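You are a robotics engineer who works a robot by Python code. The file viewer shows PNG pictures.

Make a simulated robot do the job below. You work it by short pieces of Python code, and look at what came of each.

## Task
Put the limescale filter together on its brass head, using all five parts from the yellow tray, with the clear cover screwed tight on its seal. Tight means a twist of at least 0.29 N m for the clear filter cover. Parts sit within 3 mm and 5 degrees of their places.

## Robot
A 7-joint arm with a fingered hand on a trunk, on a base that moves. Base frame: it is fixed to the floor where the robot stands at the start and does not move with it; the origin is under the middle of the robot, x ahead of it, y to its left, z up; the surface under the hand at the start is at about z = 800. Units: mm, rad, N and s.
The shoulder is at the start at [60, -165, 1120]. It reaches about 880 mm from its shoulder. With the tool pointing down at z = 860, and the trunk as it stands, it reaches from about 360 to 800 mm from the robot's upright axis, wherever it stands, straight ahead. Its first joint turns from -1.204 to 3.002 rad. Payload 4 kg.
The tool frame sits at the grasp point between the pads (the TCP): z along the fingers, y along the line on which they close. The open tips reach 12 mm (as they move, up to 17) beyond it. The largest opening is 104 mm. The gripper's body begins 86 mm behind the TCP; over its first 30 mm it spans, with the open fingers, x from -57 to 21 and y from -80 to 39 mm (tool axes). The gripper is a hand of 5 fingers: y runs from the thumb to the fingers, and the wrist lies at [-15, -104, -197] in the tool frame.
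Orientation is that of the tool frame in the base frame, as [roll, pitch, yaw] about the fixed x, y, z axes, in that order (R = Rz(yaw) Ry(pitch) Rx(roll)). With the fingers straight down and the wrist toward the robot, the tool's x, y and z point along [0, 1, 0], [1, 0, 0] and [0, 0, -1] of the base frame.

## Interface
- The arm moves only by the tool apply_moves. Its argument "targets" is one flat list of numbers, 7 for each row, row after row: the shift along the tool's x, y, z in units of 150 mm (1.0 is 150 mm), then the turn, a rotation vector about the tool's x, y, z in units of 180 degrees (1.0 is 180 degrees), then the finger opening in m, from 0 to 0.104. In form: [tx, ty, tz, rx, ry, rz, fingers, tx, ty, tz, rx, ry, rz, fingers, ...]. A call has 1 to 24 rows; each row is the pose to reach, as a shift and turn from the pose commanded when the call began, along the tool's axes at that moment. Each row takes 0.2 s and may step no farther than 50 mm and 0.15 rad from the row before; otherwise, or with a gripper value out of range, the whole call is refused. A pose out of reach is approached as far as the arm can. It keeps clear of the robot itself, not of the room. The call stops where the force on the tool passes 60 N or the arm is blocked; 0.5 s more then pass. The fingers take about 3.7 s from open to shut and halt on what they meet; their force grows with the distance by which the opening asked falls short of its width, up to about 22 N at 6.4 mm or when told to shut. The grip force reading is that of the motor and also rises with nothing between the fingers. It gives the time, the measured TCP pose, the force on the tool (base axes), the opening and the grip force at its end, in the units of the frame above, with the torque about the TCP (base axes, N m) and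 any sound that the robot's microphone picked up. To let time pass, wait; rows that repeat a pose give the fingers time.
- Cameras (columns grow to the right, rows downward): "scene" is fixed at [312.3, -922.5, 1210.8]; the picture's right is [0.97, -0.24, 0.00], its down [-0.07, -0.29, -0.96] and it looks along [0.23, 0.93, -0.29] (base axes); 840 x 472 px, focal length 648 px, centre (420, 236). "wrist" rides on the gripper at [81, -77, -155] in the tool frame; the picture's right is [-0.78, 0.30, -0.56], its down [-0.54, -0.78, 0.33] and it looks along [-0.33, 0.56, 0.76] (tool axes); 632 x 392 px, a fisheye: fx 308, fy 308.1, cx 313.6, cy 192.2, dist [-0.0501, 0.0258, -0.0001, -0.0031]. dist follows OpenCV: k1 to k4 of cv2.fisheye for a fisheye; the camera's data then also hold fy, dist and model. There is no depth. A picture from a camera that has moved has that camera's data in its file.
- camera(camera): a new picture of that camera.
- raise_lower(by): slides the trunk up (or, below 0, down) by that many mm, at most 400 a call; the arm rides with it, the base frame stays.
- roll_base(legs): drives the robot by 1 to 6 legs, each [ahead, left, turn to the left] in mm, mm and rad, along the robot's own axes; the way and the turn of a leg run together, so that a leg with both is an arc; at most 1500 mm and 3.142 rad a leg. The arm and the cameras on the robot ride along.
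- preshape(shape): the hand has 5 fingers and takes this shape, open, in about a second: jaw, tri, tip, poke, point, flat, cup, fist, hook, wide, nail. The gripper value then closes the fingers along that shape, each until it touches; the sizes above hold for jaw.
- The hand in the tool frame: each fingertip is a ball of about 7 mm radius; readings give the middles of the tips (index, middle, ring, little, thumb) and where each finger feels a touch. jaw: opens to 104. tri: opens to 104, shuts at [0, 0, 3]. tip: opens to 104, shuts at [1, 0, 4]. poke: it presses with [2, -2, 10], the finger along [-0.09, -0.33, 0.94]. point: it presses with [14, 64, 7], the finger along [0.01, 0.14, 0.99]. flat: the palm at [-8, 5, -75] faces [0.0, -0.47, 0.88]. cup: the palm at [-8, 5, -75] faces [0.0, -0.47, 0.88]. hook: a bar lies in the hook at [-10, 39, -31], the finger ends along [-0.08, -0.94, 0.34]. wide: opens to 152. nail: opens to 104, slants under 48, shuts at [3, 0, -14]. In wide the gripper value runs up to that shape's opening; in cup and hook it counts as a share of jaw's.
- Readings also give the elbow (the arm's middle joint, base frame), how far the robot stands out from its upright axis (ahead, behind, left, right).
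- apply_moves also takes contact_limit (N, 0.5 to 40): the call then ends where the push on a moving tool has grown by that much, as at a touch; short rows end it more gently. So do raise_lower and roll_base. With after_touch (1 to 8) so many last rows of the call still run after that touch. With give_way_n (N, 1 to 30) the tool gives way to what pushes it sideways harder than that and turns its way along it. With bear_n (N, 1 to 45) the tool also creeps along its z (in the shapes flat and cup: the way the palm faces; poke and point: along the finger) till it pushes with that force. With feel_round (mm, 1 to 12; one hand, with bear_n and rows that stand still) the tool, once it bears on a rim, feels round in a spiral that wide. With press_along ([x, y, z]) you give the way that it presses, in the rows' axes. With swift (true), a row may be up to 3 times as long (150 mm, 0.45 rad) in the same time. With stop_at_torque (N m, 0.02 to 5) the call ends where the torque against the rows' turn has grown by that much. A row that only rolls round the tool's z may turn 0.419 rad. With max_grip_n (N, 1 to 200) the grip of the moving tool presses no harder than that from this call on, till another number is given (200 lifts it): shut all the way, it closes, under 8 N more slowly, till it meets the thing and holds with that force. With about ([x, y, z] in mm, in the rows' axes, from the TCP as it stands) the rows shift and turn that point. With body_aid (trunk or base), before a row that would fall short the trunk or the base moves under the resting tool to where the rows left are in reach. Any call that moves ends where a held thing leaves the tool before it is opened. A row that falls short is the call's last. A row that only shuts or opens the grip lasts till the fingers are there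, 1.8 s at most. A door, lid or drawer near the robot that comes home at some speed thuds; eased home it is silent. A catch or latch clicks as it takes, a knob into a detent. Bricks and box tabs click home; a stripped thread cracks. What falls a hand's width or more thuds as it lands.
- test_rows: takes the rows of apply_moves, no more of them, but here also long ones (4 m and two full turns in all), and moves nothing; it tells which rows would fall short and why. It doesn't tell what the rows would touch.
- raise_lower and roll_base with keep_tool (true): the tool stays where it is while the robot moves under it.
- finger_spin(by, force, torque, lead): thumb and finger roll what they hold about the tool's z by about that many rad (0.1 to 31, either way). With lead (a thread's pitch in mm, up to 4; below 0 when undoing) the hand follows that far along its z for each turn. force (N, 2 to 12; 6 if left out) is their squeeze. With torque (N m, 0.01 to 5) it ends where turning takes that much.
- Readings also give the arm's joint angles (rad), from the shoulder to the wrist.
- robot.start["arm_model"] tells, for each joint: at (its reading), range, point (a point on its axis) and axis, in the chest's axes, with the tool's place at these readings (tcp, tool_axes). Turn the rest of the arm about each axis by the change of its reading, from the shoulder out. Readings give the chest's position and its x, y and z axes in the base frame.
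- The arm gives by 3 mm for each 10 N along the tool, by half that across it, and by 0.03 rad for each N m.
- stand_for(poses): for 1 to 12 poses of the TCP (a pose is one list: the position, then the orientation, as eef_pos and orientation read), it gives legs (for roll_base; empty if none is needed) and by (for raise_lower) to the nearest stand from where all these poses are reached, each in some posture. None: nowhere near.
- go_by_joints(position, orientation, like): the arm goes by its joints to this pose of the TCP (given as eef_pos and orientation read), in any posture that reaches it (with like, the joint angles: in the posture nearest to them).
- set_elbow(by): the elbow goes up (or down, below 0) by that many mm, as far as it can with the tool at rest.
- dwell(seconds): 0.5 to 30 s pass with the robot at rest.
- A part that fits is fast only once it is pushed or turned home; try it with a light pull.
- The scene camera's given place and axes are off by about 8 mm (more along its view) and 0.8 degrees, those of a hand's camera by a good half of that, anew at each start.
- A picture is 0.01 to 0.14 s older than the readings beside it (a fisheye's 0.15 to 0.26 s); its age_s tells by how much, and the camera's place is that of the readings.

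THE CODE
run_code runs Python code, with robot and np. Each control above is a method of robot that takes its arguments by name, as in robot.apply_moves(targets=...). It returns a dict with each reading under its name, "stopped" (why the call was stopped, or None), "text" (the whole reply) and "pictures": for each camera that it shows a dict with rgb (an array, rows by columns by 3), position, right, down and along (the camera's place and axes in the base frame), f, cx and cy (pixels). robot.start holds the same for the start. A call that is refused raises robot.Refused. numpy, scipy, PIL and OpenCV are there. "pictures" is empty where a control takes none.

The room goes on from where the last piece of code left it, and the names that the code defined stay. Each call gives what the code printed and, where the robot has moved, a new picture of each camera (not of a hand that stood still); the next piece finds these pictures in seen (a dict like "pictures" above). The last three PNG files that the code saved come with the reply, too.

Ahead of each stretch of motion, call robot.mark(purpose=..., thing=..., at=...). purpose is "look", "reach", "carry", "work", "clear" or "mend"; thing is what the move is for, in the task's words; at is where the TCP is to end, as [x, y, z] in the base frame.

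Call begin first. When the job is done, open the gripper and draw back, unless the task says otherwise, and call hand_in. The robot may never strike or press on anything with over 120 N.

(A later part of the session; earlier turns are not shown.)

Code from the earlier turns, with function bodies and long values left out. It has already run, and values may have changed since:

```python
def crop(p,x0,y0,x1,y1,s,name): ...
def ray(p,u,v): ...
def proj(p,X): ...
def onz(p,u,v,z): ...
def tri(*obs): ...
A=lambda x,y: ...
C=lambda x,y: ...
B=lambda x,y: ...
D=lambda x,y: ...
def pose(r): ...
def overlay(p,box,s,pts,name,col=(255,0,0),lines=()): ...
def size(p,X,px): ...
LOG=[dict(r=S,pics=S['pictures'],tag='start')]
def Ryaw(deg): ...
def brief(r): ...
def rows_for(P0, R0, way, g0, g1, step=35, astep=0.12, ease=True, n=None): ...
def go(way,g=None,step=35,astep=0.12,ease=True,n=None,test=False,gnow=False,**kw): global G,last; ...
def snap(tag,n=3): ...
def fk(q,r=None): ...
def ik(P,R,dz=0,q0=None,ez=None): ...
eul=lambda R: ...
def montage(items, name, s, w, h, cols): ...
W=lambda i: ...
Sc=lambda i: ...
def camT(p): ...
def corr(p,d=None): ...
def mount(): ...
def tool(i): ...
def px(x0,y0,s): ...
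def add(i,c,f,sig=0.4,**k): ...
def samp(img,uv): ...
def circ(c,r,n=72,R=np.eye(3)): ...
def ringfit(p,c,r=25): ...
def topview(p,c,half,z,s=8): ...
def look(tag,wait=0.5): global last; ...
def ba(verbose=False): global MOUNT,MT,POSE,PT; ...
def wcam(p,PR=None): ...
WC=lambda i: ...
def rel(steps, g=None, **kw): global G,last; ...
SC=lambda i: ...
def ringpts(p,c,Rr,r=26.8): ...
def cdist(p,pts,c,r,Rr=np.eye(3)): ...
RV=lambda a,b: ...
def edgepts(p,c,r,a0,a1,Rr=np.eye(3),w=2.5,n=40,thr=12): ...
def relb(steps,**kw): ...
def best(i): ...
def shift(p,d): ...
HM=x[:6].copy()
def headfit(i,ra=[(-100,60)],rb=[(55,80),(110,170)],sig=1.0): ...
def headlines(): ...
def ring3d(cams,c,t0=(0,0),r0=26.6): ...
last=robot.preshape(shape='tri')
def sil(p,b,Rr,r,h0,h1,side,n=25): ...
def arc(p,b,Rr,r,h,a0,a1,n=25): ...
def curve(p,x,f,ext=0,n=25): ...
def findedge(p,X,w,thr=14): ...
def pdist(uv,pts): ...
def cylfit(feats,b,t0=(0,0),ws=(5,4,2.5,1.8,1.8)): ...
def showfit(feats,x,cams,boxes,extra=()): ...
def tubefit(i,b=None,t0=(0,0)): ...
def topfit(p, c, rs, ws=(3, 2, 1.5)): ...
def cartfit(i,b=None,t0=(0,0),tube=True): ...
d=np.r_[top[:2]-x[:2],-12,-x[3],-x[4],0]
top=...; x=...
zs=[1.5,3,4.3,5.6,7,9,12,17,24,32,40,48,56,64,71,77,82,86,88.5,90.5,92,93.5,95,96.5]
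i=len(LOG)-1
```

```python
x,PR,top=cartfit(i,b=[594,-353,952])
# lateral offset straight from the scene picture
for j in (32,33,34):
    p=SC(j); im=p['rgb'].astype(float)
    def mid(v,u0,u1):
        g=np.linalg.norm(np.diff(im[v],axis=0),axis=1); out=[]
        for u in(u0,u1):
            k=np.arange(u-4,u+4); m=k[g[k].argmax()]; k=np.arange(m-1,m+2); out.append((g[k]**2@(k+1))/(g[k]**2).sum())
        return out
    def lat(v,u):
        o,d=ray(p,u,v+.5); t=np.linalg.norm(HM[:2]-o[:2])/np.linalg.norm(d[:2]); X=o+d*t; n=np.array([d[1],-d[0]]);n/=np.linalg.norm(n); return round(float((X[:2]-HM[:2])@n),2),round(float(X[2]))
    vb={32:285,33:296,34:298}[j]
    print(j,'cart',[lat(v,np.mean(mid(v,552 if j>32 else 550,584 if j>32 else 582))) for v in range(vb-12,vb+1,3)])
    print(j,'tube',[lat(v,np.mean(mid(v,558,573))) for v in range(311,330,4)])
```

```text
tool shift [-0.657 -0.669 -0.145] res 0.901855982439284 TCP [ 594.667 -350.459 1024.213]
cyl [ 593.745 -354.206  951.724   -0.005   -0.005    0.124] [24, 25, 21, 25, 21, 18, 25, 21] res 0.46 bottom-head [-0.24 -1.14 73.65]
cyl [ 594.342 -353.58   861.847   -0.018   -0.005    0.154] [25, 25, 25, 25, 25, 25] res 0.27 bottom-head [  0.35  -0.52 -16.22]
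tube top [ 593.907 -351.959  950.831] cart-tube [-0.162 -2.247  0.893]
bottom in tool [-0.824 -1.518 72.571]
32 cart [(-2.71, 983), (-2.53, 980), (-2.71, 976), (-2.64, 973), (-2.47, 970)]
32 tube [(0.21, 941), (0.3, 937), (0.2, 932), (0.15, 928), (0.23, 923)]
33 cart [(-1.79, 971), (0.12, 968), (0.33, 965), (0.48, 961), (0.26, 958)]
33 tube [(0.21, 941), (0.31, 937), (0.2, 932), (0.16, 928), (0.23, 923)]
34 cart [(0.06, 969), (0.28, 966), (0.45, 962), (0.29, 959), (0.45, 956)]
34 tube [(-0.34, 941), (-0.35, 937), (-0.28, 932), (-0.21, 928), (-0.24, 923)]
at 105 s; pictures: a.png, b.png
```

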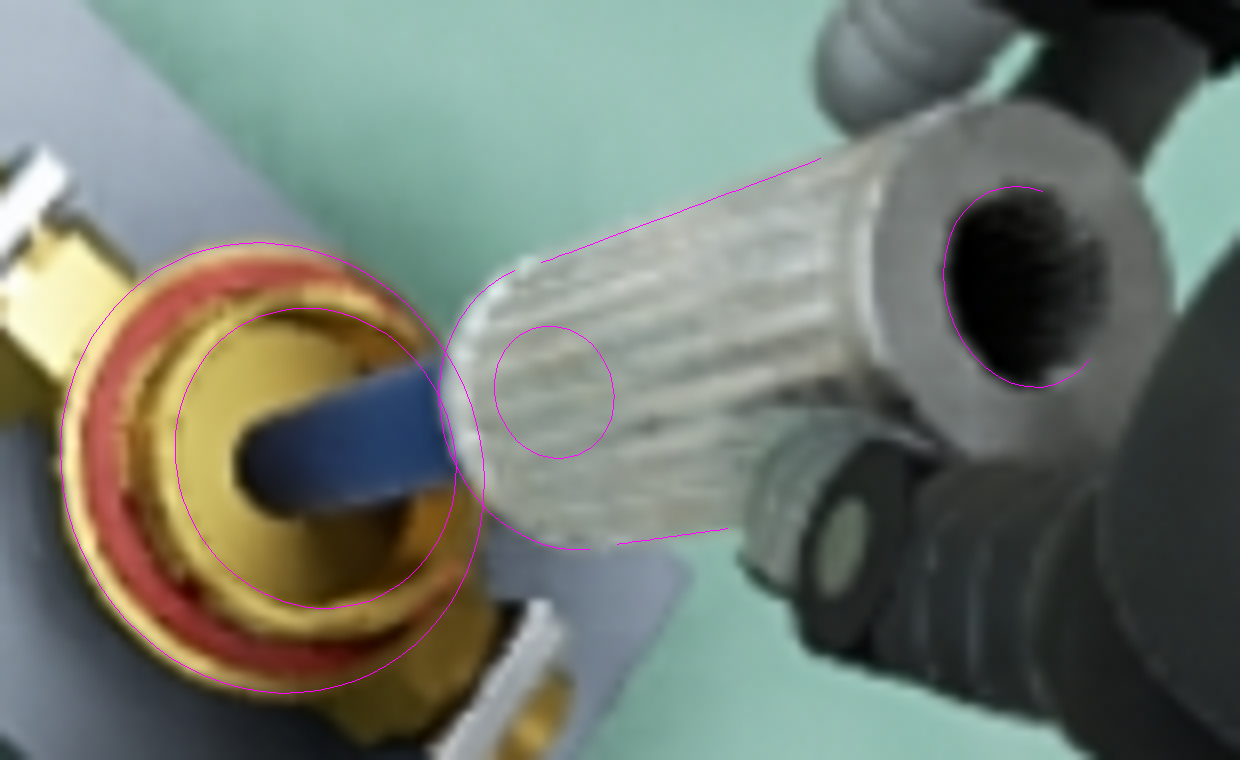

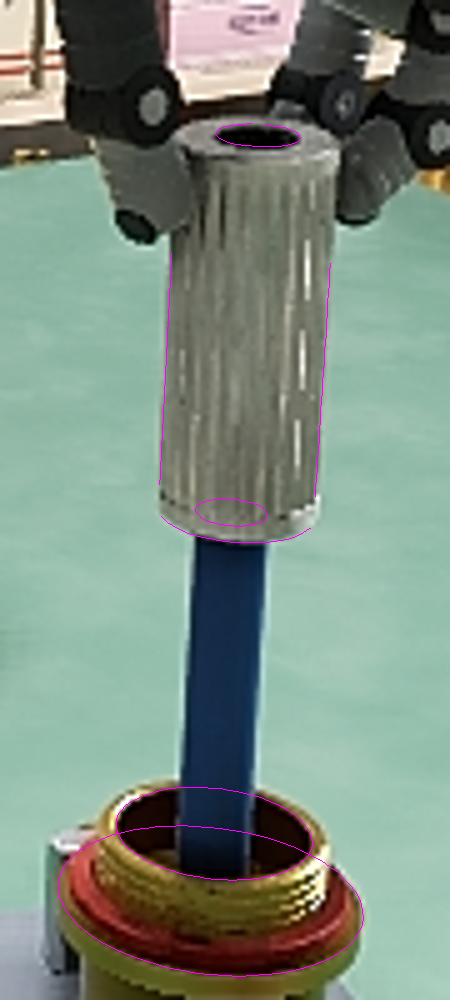

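```python
relb([(0,.2,1.4),(.2,1.2,1.4)])
p=look('cart at tube 2'); i=len(LOG)-1
x,PR,top=cartfit(i,b=[594,-353,953])
```

```text
t: 105.4
eef_pos: [596.7, -349.5, 1025.4]
orientation: [-3.142, 0.037, 1.746]
force: [-0.1, 0.1, -0.2]
wrist_torque: [0.0, -0.01, 0.01]
grip_width: 22.1
grip_force: 9.0
shape: tri
fingertips: [[9.2, 14.6, 4.1], [-8.4, 17.9, 2.8], [-24.7, -3.7, -65.9], [-37.2, -6.6, -70.9], [1.4, -21.5, 4.1]]
touch: [[7.5, 10.1, 4.3], [-8.2, 13.7, 3.4], -, -, [0.7, -16.8, 3.2]]
joint angles: [1.653, 1.197, -1.372, 1.593, 1.428, -1.222, 0.222]
joints allow a turn about the tool's z of: [2.793, -1.745]
settled [596.6, -349.4, 1025.4] [-3.141, 0.038, 1.746] [0.1, 0.06, -0.3]
LOG 35 cart at tube 2
cam-derived [ 595.232 -350.628 1024.662] [3.14  0.037 1.747]
tool shift [-0.389 -0.365 -0.086] res 0.9322178543121661 TCP [ 595.528 -350.379 1024.945]
cyl [ 595.076 -355.118  951.999   -0.024   -0.009    0.145] [25, 25, 24, 24, 18, 20, 25, 24] res 0.49 bottom-head [ 1.09 -2.05 73.93]
cyl [ 594.687 -353.36   862.379    0.002   -0.012    0.127] [25, 25, 25, 25, 25, 25] res 0.29 bottom-head [  0.7   -0.3  -15.69]
tube top [ 593.6   -353.568  951.372] cart-tube [ 1.477 -1.55   0.627]
bottom in tool [-1.861 -1.292 73.066]
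at 106 s; pictures: scene, wrist, a.png, b.png
```

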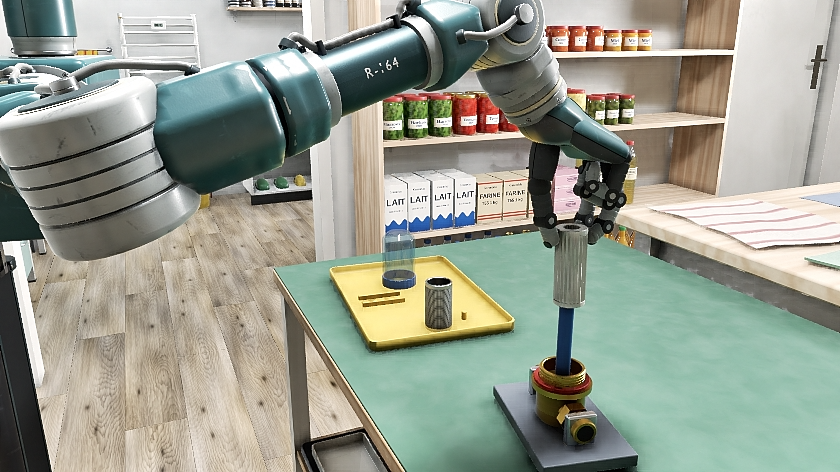

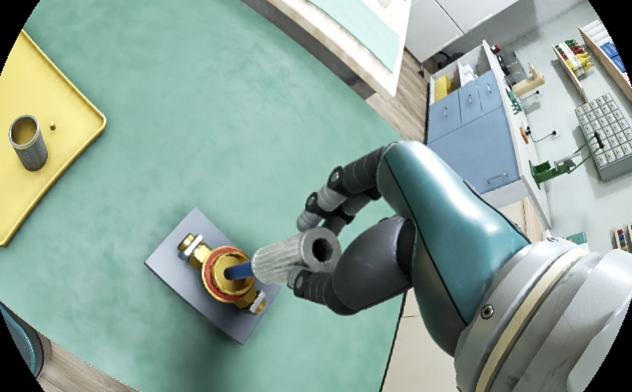

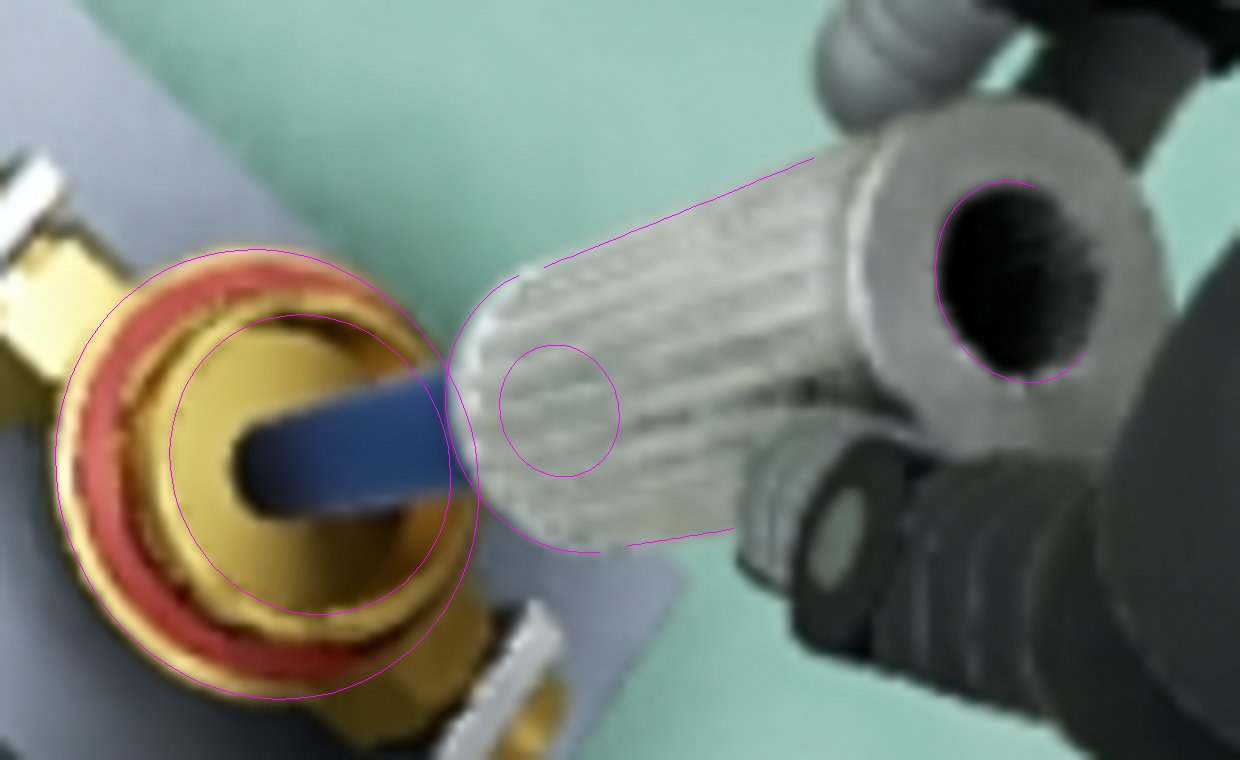

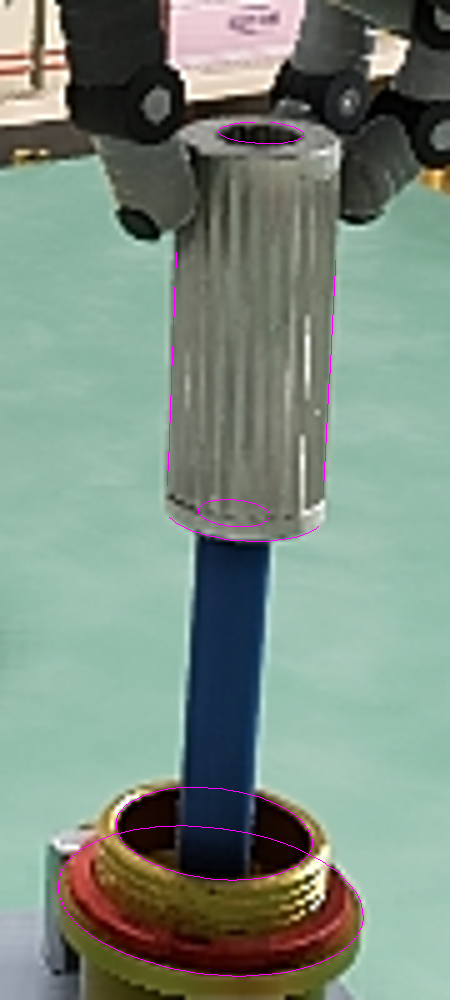

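```python
relb([(-1.2,1.8,.2,.008,.003,0),(-1.2,1.8,0,.015,.006,0)]+[(-1.2,1.8,-z,.02,.008,0) for z in (1,2,3,4,5.5,7.5,10)],about=[-1.9,-1.3,73],contact_limit=3)
p=look('cart try 2'); i=len(LOG)-1
x,PR,top=cartfit(i,b=[594,-353,last['eef_pos'][2]-73])
```

```text
t: 108.4
eef_pos: [595.3, -350.9, 1014.8]
orientation: [-3.135, 0.025, 1.748]
force: [-1.1, 0.0, 0.2]
wrist_torque: [-0.04, 0.02, 0.0]
grip_width: 24.2
grip_force: 8.9
shape: tri
fingertips: [[9.2, 14.6, 4.1], [-8.7, 19.6, 2.6], [-24.7, -3.7, -65.9], [-37.2, -6.6, -70.9], [0.3, -22.4, 3.1]]
touch: [[6.7, 10.6, 3.6], [-8.9, 13.9, 2.9], -, -, [0.6, -17.5, 2.5]]
joint angles: [1.63, 1.203, -1.374, 1.595, 1.433, -1.203, 0.223]
joints allow a turn about the tool's z of: [2.793, -1.745]
settled [595.3, -351.1, 1015.0] [-3.135, 0.025, 1.748] [-0.2, -0.25, 0.1]
LOG 36 cart try 2
cam-derived [ 596.301 -350.978 1014.023] [-3.135  0.025  1.747]
tool shift [-0.282  0.707 -0.3  ] res 0.8826953912977589 TCP [ 595.519 -350.333 1014.211]
cyl [ 594.102 -352.102  942.242    0.024    0.003    0.117] [25, 25, 23, 23, 10, 20, 22, 24] res 0.46 bottom-head [ 0.11  0.96 64.17]
cyl [ 594.391 -354.192  862.563   -0.003   -0.013    0.164] [24, 24, 25, 24, 24, 25] res 0.39 bottom-head [  0.4   -1.13 -15.51]
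tube top [ 593.198 -353.906  951.555] cart-tube [ 0.904  1.804 -9.313]
bottom in tool [ 0.305 -1.214 71.994]
at 109 s; pictures: scene, wrist, a.png, b.png
```

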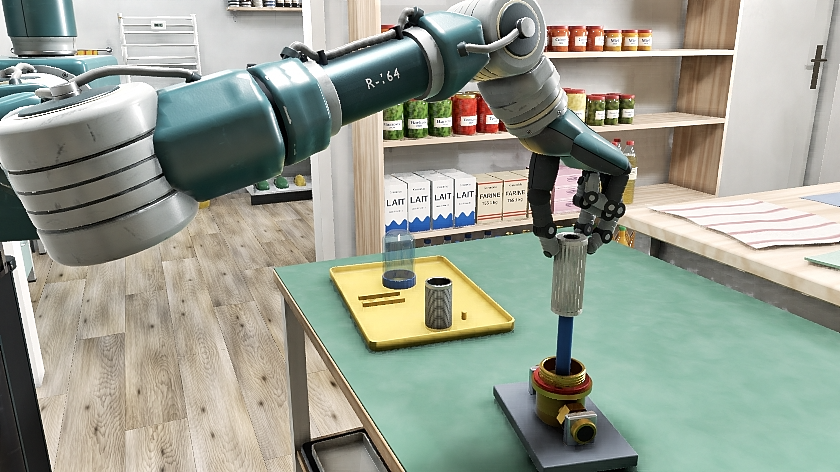

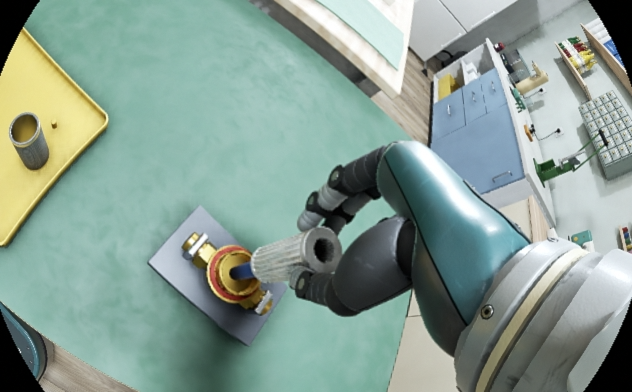

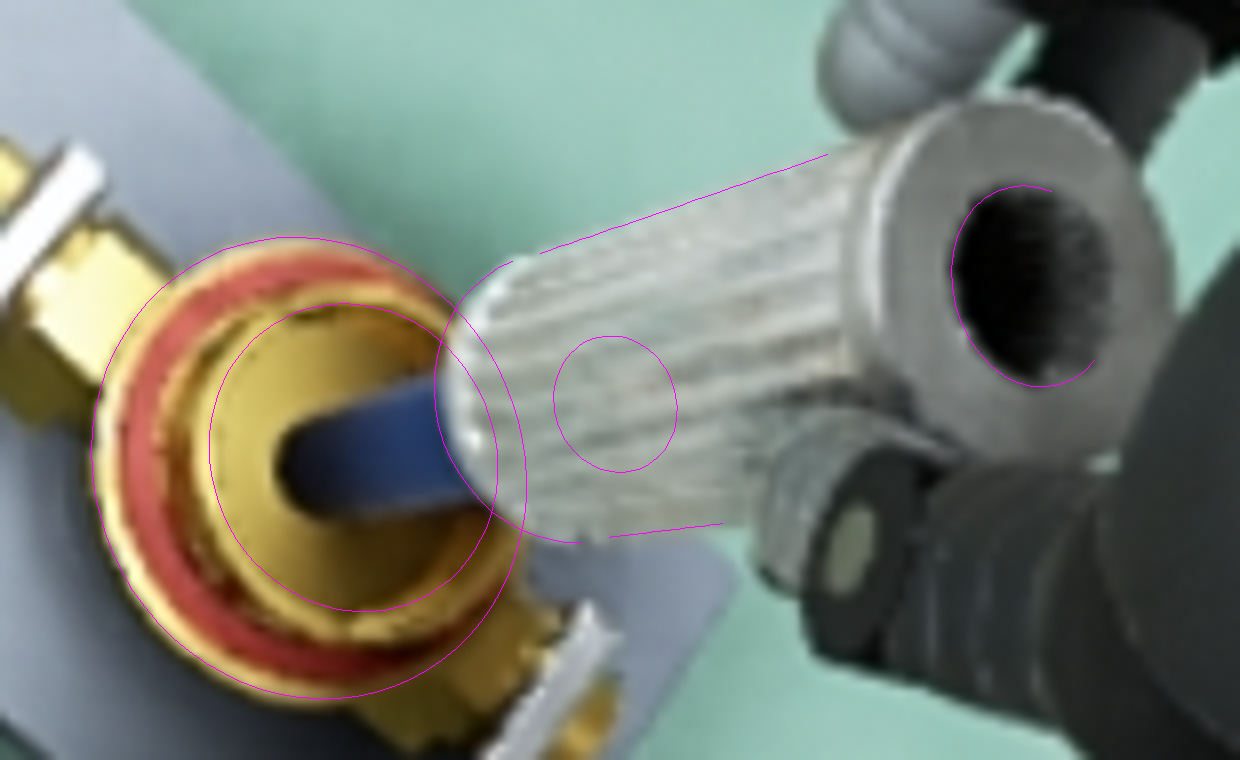

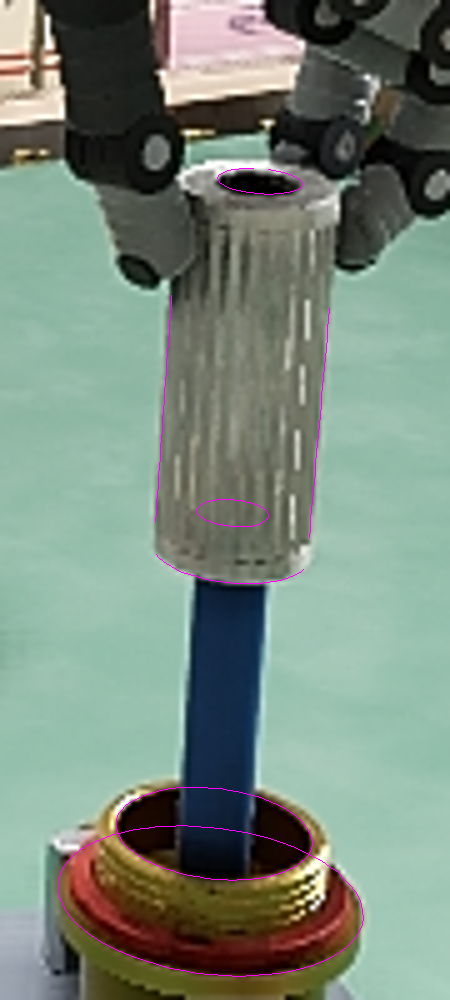

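```python
zs=[4,9,14,19,24,29,34,39,44,49,54,59,64,68.5,72.5,75.5,77.5,79,80.5,82,83.5,85]
relb([(-.3*min(1,z/20),.4*min(1,z/20),-z,-.012*min(1,z/20),0,0) for z in zs],contact_limit=3.5)
p=look('cart down'); i=len(LOG)-1
crop(W(i),200,190,370,320,7,'a.png'); crop(Sc(i),500,260,630,420,6,'b.png')
```

```text
t: 113.9
eef_pos: [595.9, -348.5, 934.9]
orientation: [-3.131, 0.03, 1.748]
force: [-0.1, -0.3, 0.6]
wrist_torque: [0.02, 0.0, -0.03]
grip_width: 22.6
grip_force: 9.4
shape: tri
fingertips: [[7.9, 16.0, 4.1], [-8.7, 19.6, 2.6], [-24.7, -3.7, -65.9], [-37.2, -6.6, -70.9], [0.3, -22.4, 3.1]]
touch: [[6.5, 11.2, 4.3], [-9.4, 14.4, 2.8], -, -, [0.2, -16.9, 2.9]]
joint angles: [1.477, 1.225, -1.408, 1.634, 1.354, -1.035, 0.262]
joints allow a turn about the tool's z of: [3.142, -1.92]
stopped in row 22: the force on the tool changed by as much as was asked; the commanded pose now lies on the row's line, as far along as the tool got
settled [595.9, -348.5, 934.9] [-3.131, 0.03, 1.748] [-0.14, -0.29, 1.31]
LOG 37 cart down
cam-derived [ 595.745 -347.712  934.134] [-3.131  0.031  1.747]
at 114 s; pictures: scene, wrist, a.png, b.png
```

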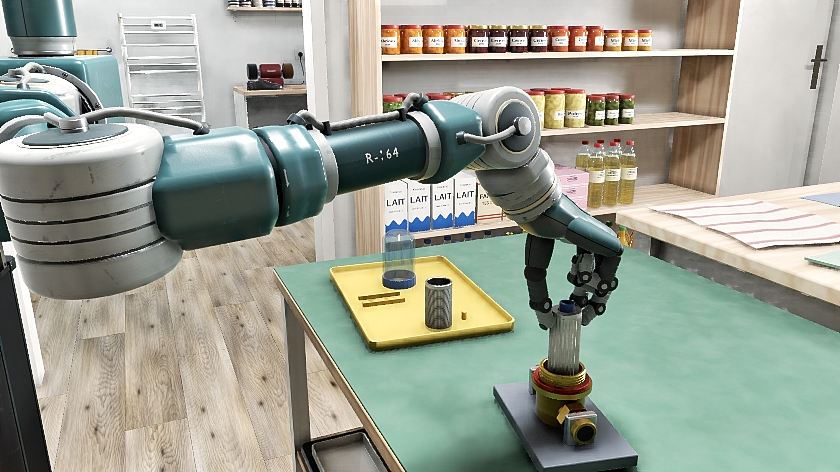

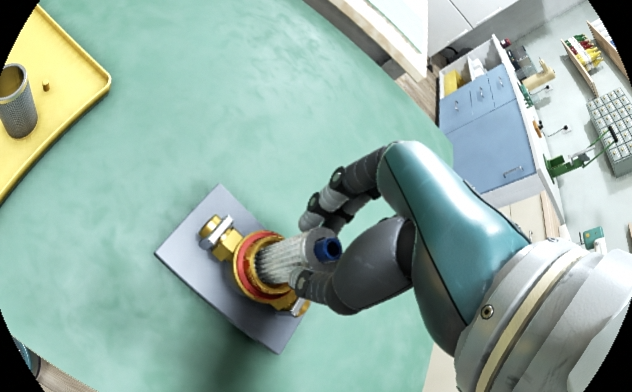

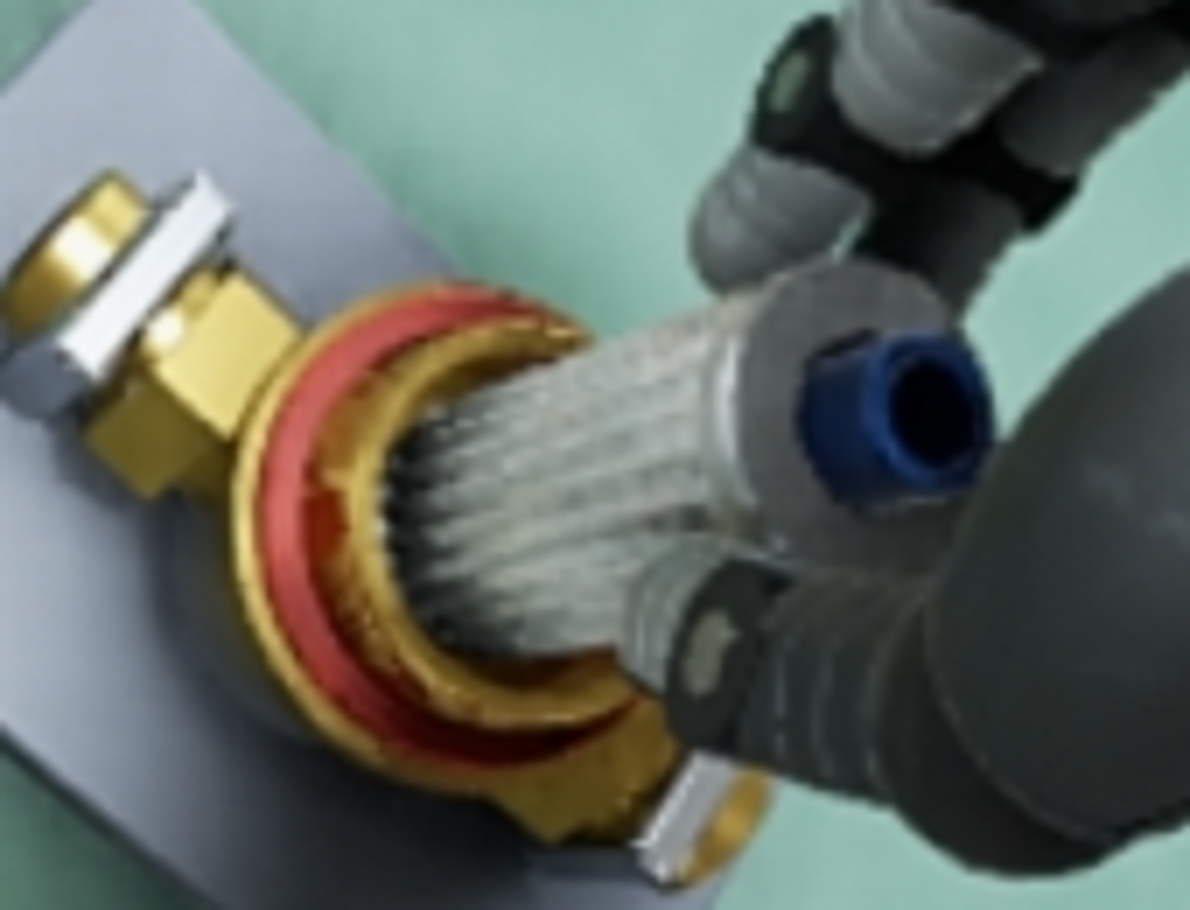

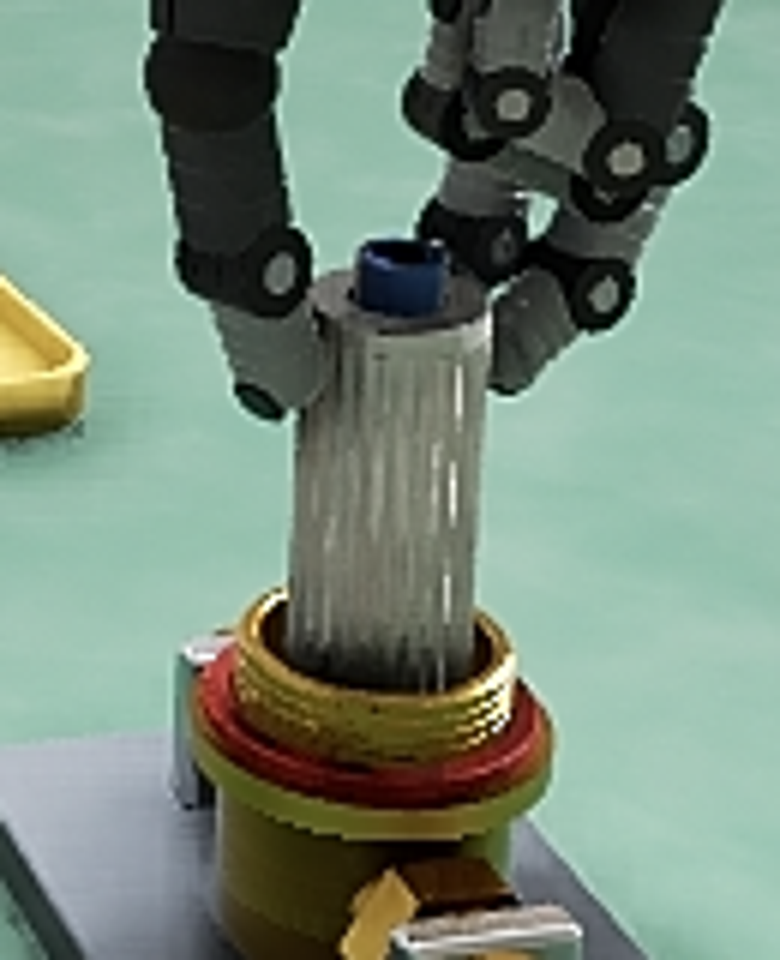

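```python
robot.mark(purpose='clear',thing='white filter cartridge',at=[595,-349,978])
rel([(0,0,0)],g=48)
robot.mark(purpose='reach',thing='mesh sleeve',at=[535,-73,868])
P,R=pose(last)
way=[(P+[0,0,40],R),([588,-315,990],Ryaw(10)),([556,-170,955],Ryaw(12)),([539,-84,922],Ryaw(15)),([537,-73,902],Ryaw(15))]
r=go(way,g=56,test=True,step=28)
if 'every row' in r['text']:
    go(way,g=56,step=28)
    p=look('over mesh'); i=len(LOG)-1
    wc=wcam(W(i),best(i))
    c=topfit(wc,PT['mesh'],[(16.8,0,360)])
    L=[circ(c,19.5),circ(c,16.8),circ(c-[0,0,72],19.5)]
    overlay(wc,(200,150,390,330),5,[],'a.png',(255,0,255),L)
    crop(Sc(i),500,270,630,420,6,'b.png')
```

```text
t: 116.0
eef_pos: [596.0, -348.5, 934.6]
orientation: [-3.132, 0.03, 1.748]
force: [0.4, -0.8, 0.3]
mean force: [-0.11, -0.09, 0.39]
wrist_torque: [-0.01, 0.01, 0.02]
grip_width: 48.2
grip_force: 0.0
shape: tri
fingertips: [[8.1, 30.3, 3.8], [-9.1, 31.5, 4.3], [-24.8, -8.2, -55.6], [-37.0, -8.1, -61.6], [0.0, -31.3, 3.4]]
joint angles: [1.477, 1.227, -1.408, 1.635, 1.353, -1.033, 0.264]
joints allow a turn about the tool's z of: [3.142, -1.92]
every row is in reach
fingertips at the last pose, as now bent (base frame): [[565.0, -58.0, 896.0], [569.0, -74.0, 896.0], [535.0, -100.0, 956.0], [538.0, -111.0, 962.0], [506.0, -82.0, 897.0]]
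t: 119.6
eef_pos: [536.0, -75.1, 899.6]
orientation: [-3.141, 0.007, 1.829]
force: [-0.4, 0.9, -0.1]
wrist_torque: [0.02, -0.01, 0.01]
grip_width: 55.0
grip_force: 0.1
shape: tri
fingertips: [[7.5, 35.9, 3.8], [-9.4, 35.3, 4.5], [-24.9, -7.8, -55.7], [-37.0, -8.1, -61.6], [-0.5, -34.6, 3.4]]
joint angles: [1.438, 0.831, -1.485, 2.039, 0.937, -1.239, 1.026]
joints allow a turn about the tool's z of: [2.094, -3.665]
settled [535.9, -75.3, 899.8] [-3.141, 0.007, 1.829] [-0.42, 0.08, -0.28]
LOG 38 over mesh
cam-derived [536.423 -73.901 899.656] [3.141 0.006 1.83 ]
top [536.021 -71.002  17.721] [31] 0.6089829881858387
at 120 s; pictures: scene, wrist, a.png, b.png
```

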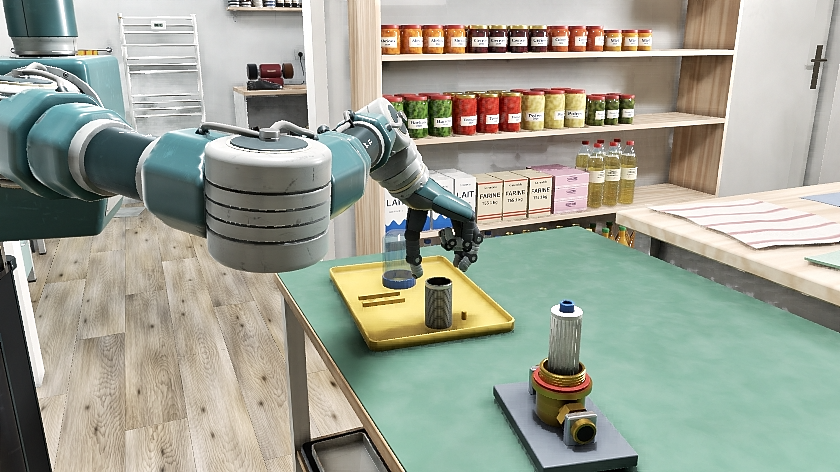

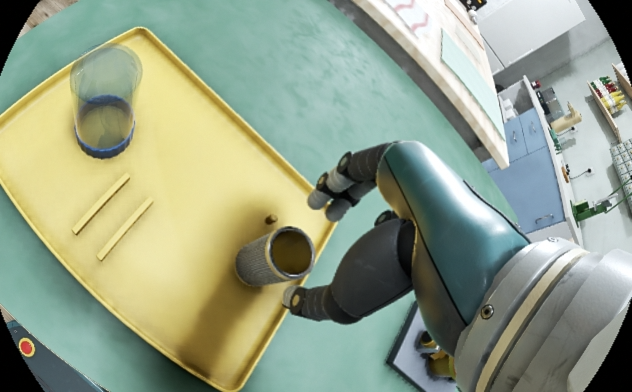

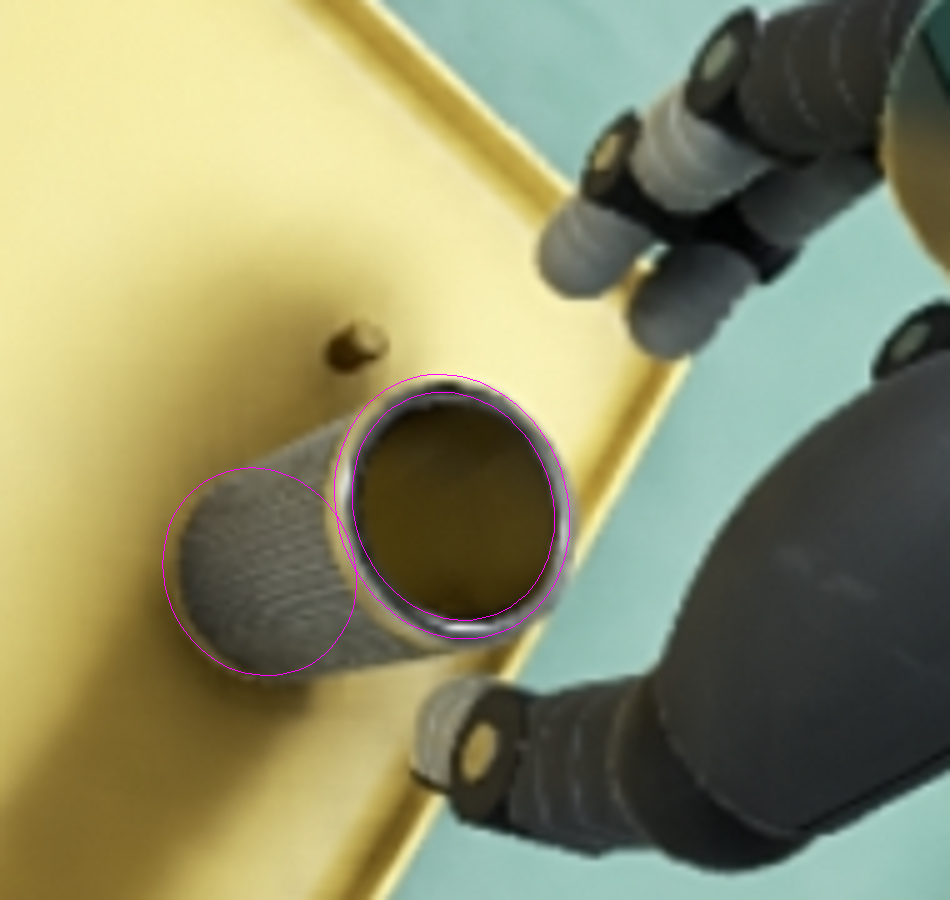

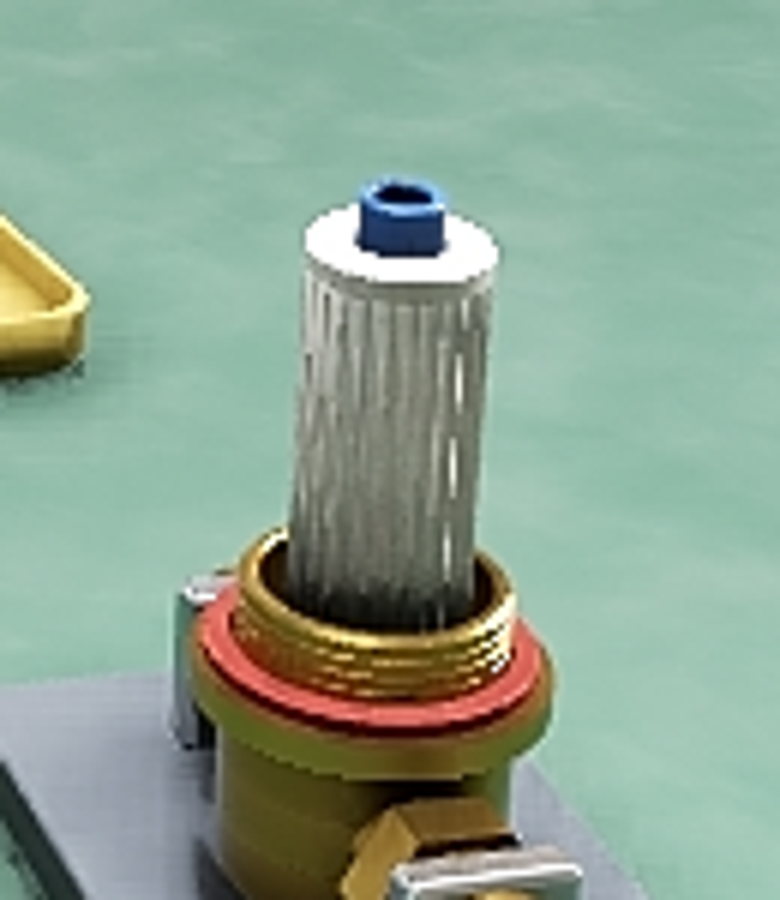

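```python
P,R=best(i)
d=np.r_[536.3,-72.1,868]-R@[-.4,.2,0]-P; print(d)
relb([d*[.5,.5,.15],d*[.9,.9,.42],d*[1,1,.7],d*[1,1,.92],d],g=48)
rel([(0,0,0)]*3,g=0,max_grip_n=9)
p=snap('mesh gripped'); i=len(LOG)-1
wc=wcam(W(i),best(i)); c=PT['mesh']; L=[circ(c,19.5),circ(c,16.8),circ(c-[0,0,72],19.5)]
overlay(wc,(200,150,390,330),5,[],'a.png',(255,0,255),L)
overlay(SC(i),(380,220,500,345),8,[],'b.png',(255,0,255),L)
```

```text
[ -0.157   2.836 -31.731]
t: 121.4
eef_pos: [535.4, -70.5, 869.2]
orientation: [3.141, 0.007, 1.828]
force: [-0.6, 0.4, 0.4]
wrist_torque: [-0.02, 0.04, 0.01]
grip_width: 47.3
grip_force: 0.0
shape: tri
fingertips: [[8.6, 31.0, 4.1], [-9.2, 30.9, 3.6], [-25.3, -7.1, -54.5], [-37.0, -8.1, -61.6], [-0.1, -32.1, 2.9]]
joint angles: [1.377, 0.819, -1.51, 2.025, 0.86, -1.204, 1.052]
joints allow a turn about the tool's z of: [2.094, -3.665]
t: 123.1
eef_pos: [536.0, -72.0, 868.2]
orientation: [-3.142, 0.004, 1.83]
force: [0.1, -0.6, -0.1]
mean force: [-0.52, 0.12, 0.02]
wrist_torque: [0.02, -0.01, 0.04]
grip_width: 32.6
grip_force: 9.0
shape: tri
fingertips: [[8.5, 22.5, 4.2], [-8.2, 23.4, 4.3], [-25.2, -7.4, -61.7], [-36.3, -7.0, -66.6], [0.3, -24.4, 3.0]]
touch: [[6.5, 17.8, 4.2], [-6.8, 19.0, 4.4], -, -, [-0.1, -20.6, 3.7]]
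joint angles: [1.377, 0.82, -1.51, 2.026, 0.859, -1.203, 1.052]
joints allow a turn about the tool's z of: [2.094, -3.665]
LOG 39 mesh gripped
at 123 s; pictures: scene, wrist, a.png, b.png
```

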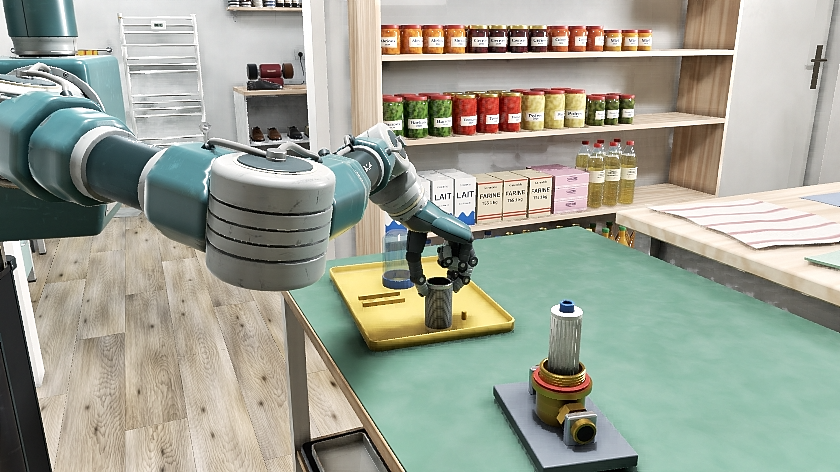

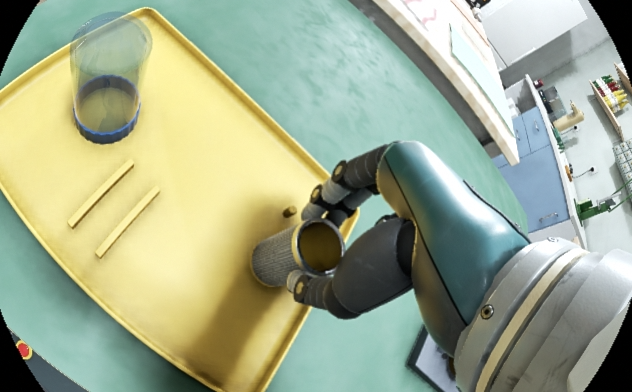

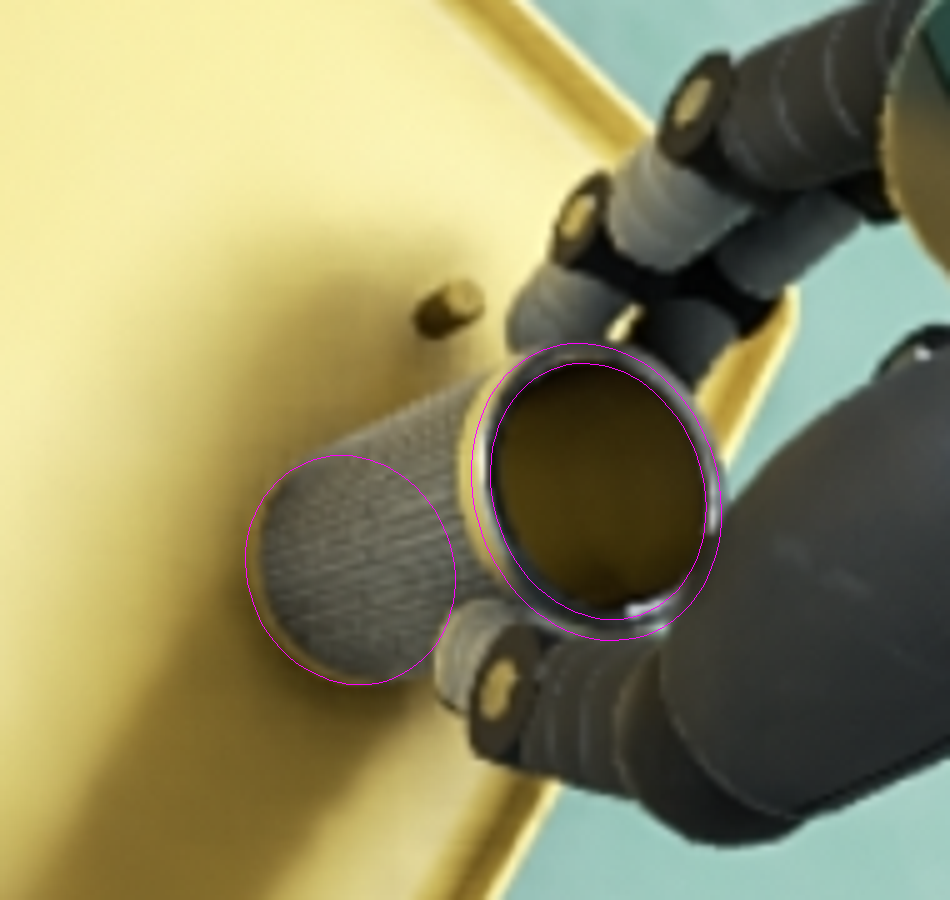

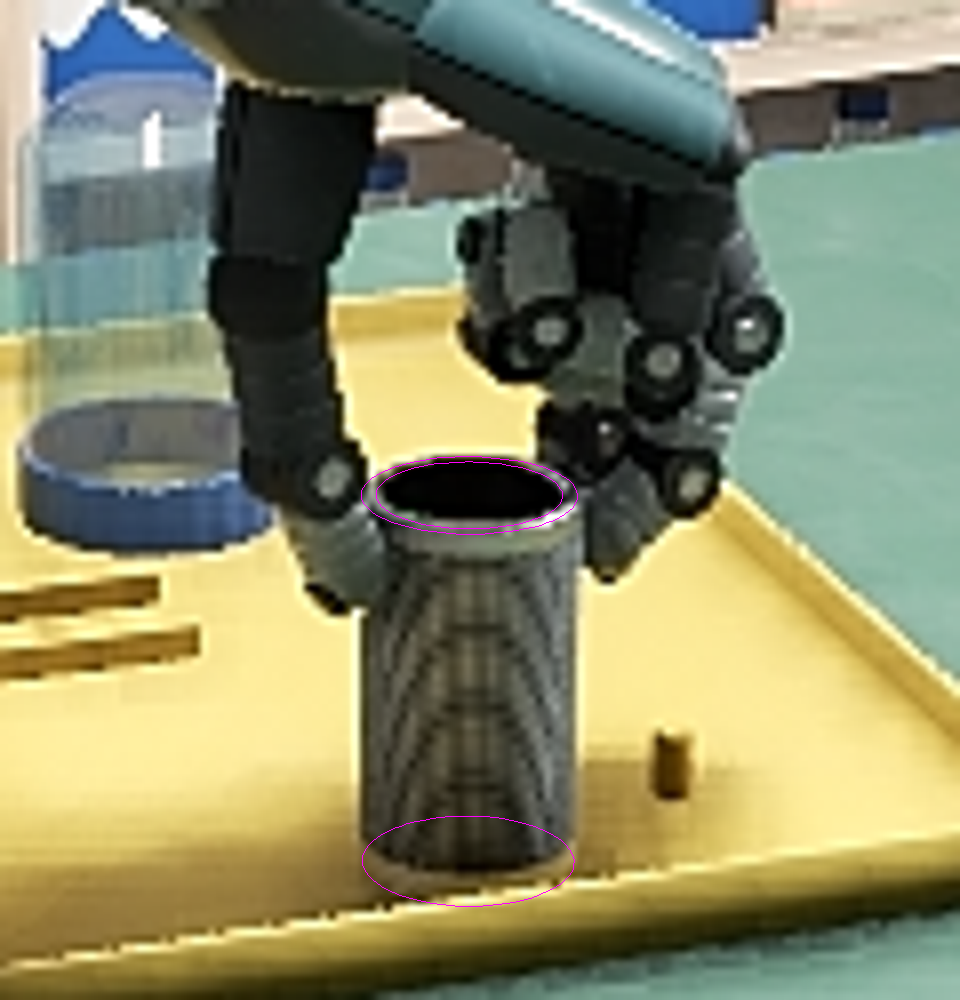

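```python
def meshfit(i,b=None,t0=(0,0),cart=True):
    wc,PR=headfit(i,ra=[(100,230)],rb=[(20,70),(110,220)],sig=.6); sc_=SC(i); r=19.4; Lm=71.3
    F=[(sc_,('s',r-.1,5,48,1)),(sc_,('s',r-.1,5,48,-1)),(sc_,('a',r,0,-70,70)),(sc_,('a',16.8,Lm,-100,100)),
       (wc,('s',r-.1,3,14,1)),(wc,('s',r-.1,5,55,-1)),(wc,('a',r,0,-85,85)),(wc,('a',16.8,Lm,-150,30))]
    x=cylfit(F,PR[0]+PR[1]@[0,-.5,63.5] if b is None else b,t0,ws=(3.5,2.5,1.6,1.6))
    ex=headlines(); top=None
    if cart:
        F2=[(sc_,('s',15.4,22,70,1)),(sc_,('s',15.4,22,70,-1)),(SC(38),('a',15.6,80.5,100,150)),(SC(38),('a',15.6,80.5,210,260)),(wc,('s',15.4,8,40,1)),(wc,('s',15.4,8,40,-1))]
        y=cylfit(F2,[594,-353,862.5],ws=(2,1.6,1.6)); top=y[:3]+80.5*RV(*y[3:5])[:,2]; print('cart top',top,'mesh-cart',x[:3]-top)
        ex+=[circ(top,15.6)]
    showfit(F,x,[wc,sc_],[((195,210,350,310),8,'a.png'),((520,215,610,400),5.5,'b.png')],ex)
    print('bottom in tool',PR[1].T@(x[:3]-PR[0]))
    return x,PR,top
robot.mark(purpose='carry',thing='mesh sleeve',at=[594,-353,926])
P,R=pose(last)
way=[(P+[0,0,35],R),([542,-110,965],Ryaw(14)),([568,-230,1025],Ryaw(12)),([590,-338,1036],Ryaw(10)),([593.5,-353,1028],Ryaw(10)),([593.5,-353,1015],Ryaw(10))]
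r=go(way,test=True,step=28)
if 'every row' in r['text']:
    go(way,step=26)
    p=look('mesh over cart'); i=len(LOG)-1
    x,PR,top=meshfit(i)
```

```text
every row is in reach
fingertips at the last pose, as now bent (base frame): [[614.0, -339.0, 1011.0], [619.0, -355.0, 1011.0], [592.0, -378.0, 1077.0], [593.0, -389.0, 1082.0], [570.0, -356.0, 1012.0]]
t: 127.4
eef_pos: [595.4, -349.8, 1013.6]
orientation: [-3.141, -0.005, 1.751]
force: [1.1, -0.8, -1.4]
wrist_torque: [-0.01, 0.01, -0.02]
grip_width: 32.4
grip_force: 9.1
shape: tri
fingertips: [[8.5, 22.5, 4.2], [-8.2, 23.4, 4.3], [-26.0, -4.0, -64.7], [-37.1, -6.8, -71.3], [0.3, -24.4, 3.0]]
touch: [[7.5, 17.4, 3.5], [-6.8, 18.6, 3.3], -, -, [0.0, -20.2, 3.0]]
joint angles: [1.527, 1.206, -1.251, 1.588, 1.433, -1.213, 0.204]
joints allow a turn about the tool's z of: [2.793, -1.745]
settled [595.4, -350.0, 1013.8] [-3.141, -0.005, 1.751] [-0.07, 0.27, -0.53]
LOG 40 mesh over cart
cam-derived [ 595.348 -351.507 1013.021] [-3.141 -0.003  1.751]
tool shift [0.169 0.907 0.145] res 0.8471671627577674 TCP [ 595.543 -349.846 1013.556]
cyl [ 594.127 -350.308  949.437    0.012    0.013    0.106] [25, 24, 24, 22, 25, 24, 21, 22] res 0.39 bottom-head [ 0.14  2.76 71.37]
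cyl [ 594.938 -351.805  861.168   -0.005    0.003    0.494] [25, 25, 25, 25, 25, 18] res 0.29 bottom-head [  0.95   1.26 -16.9 ]
cart top [ 595.216 -351.383  941.667] mesh-cart [-1.089  1.074  7.77 ]
bottom in tool [-0.451 -1.437 64.119]
at 128 s; pictures: scene, wrist, a.png, b.png
```

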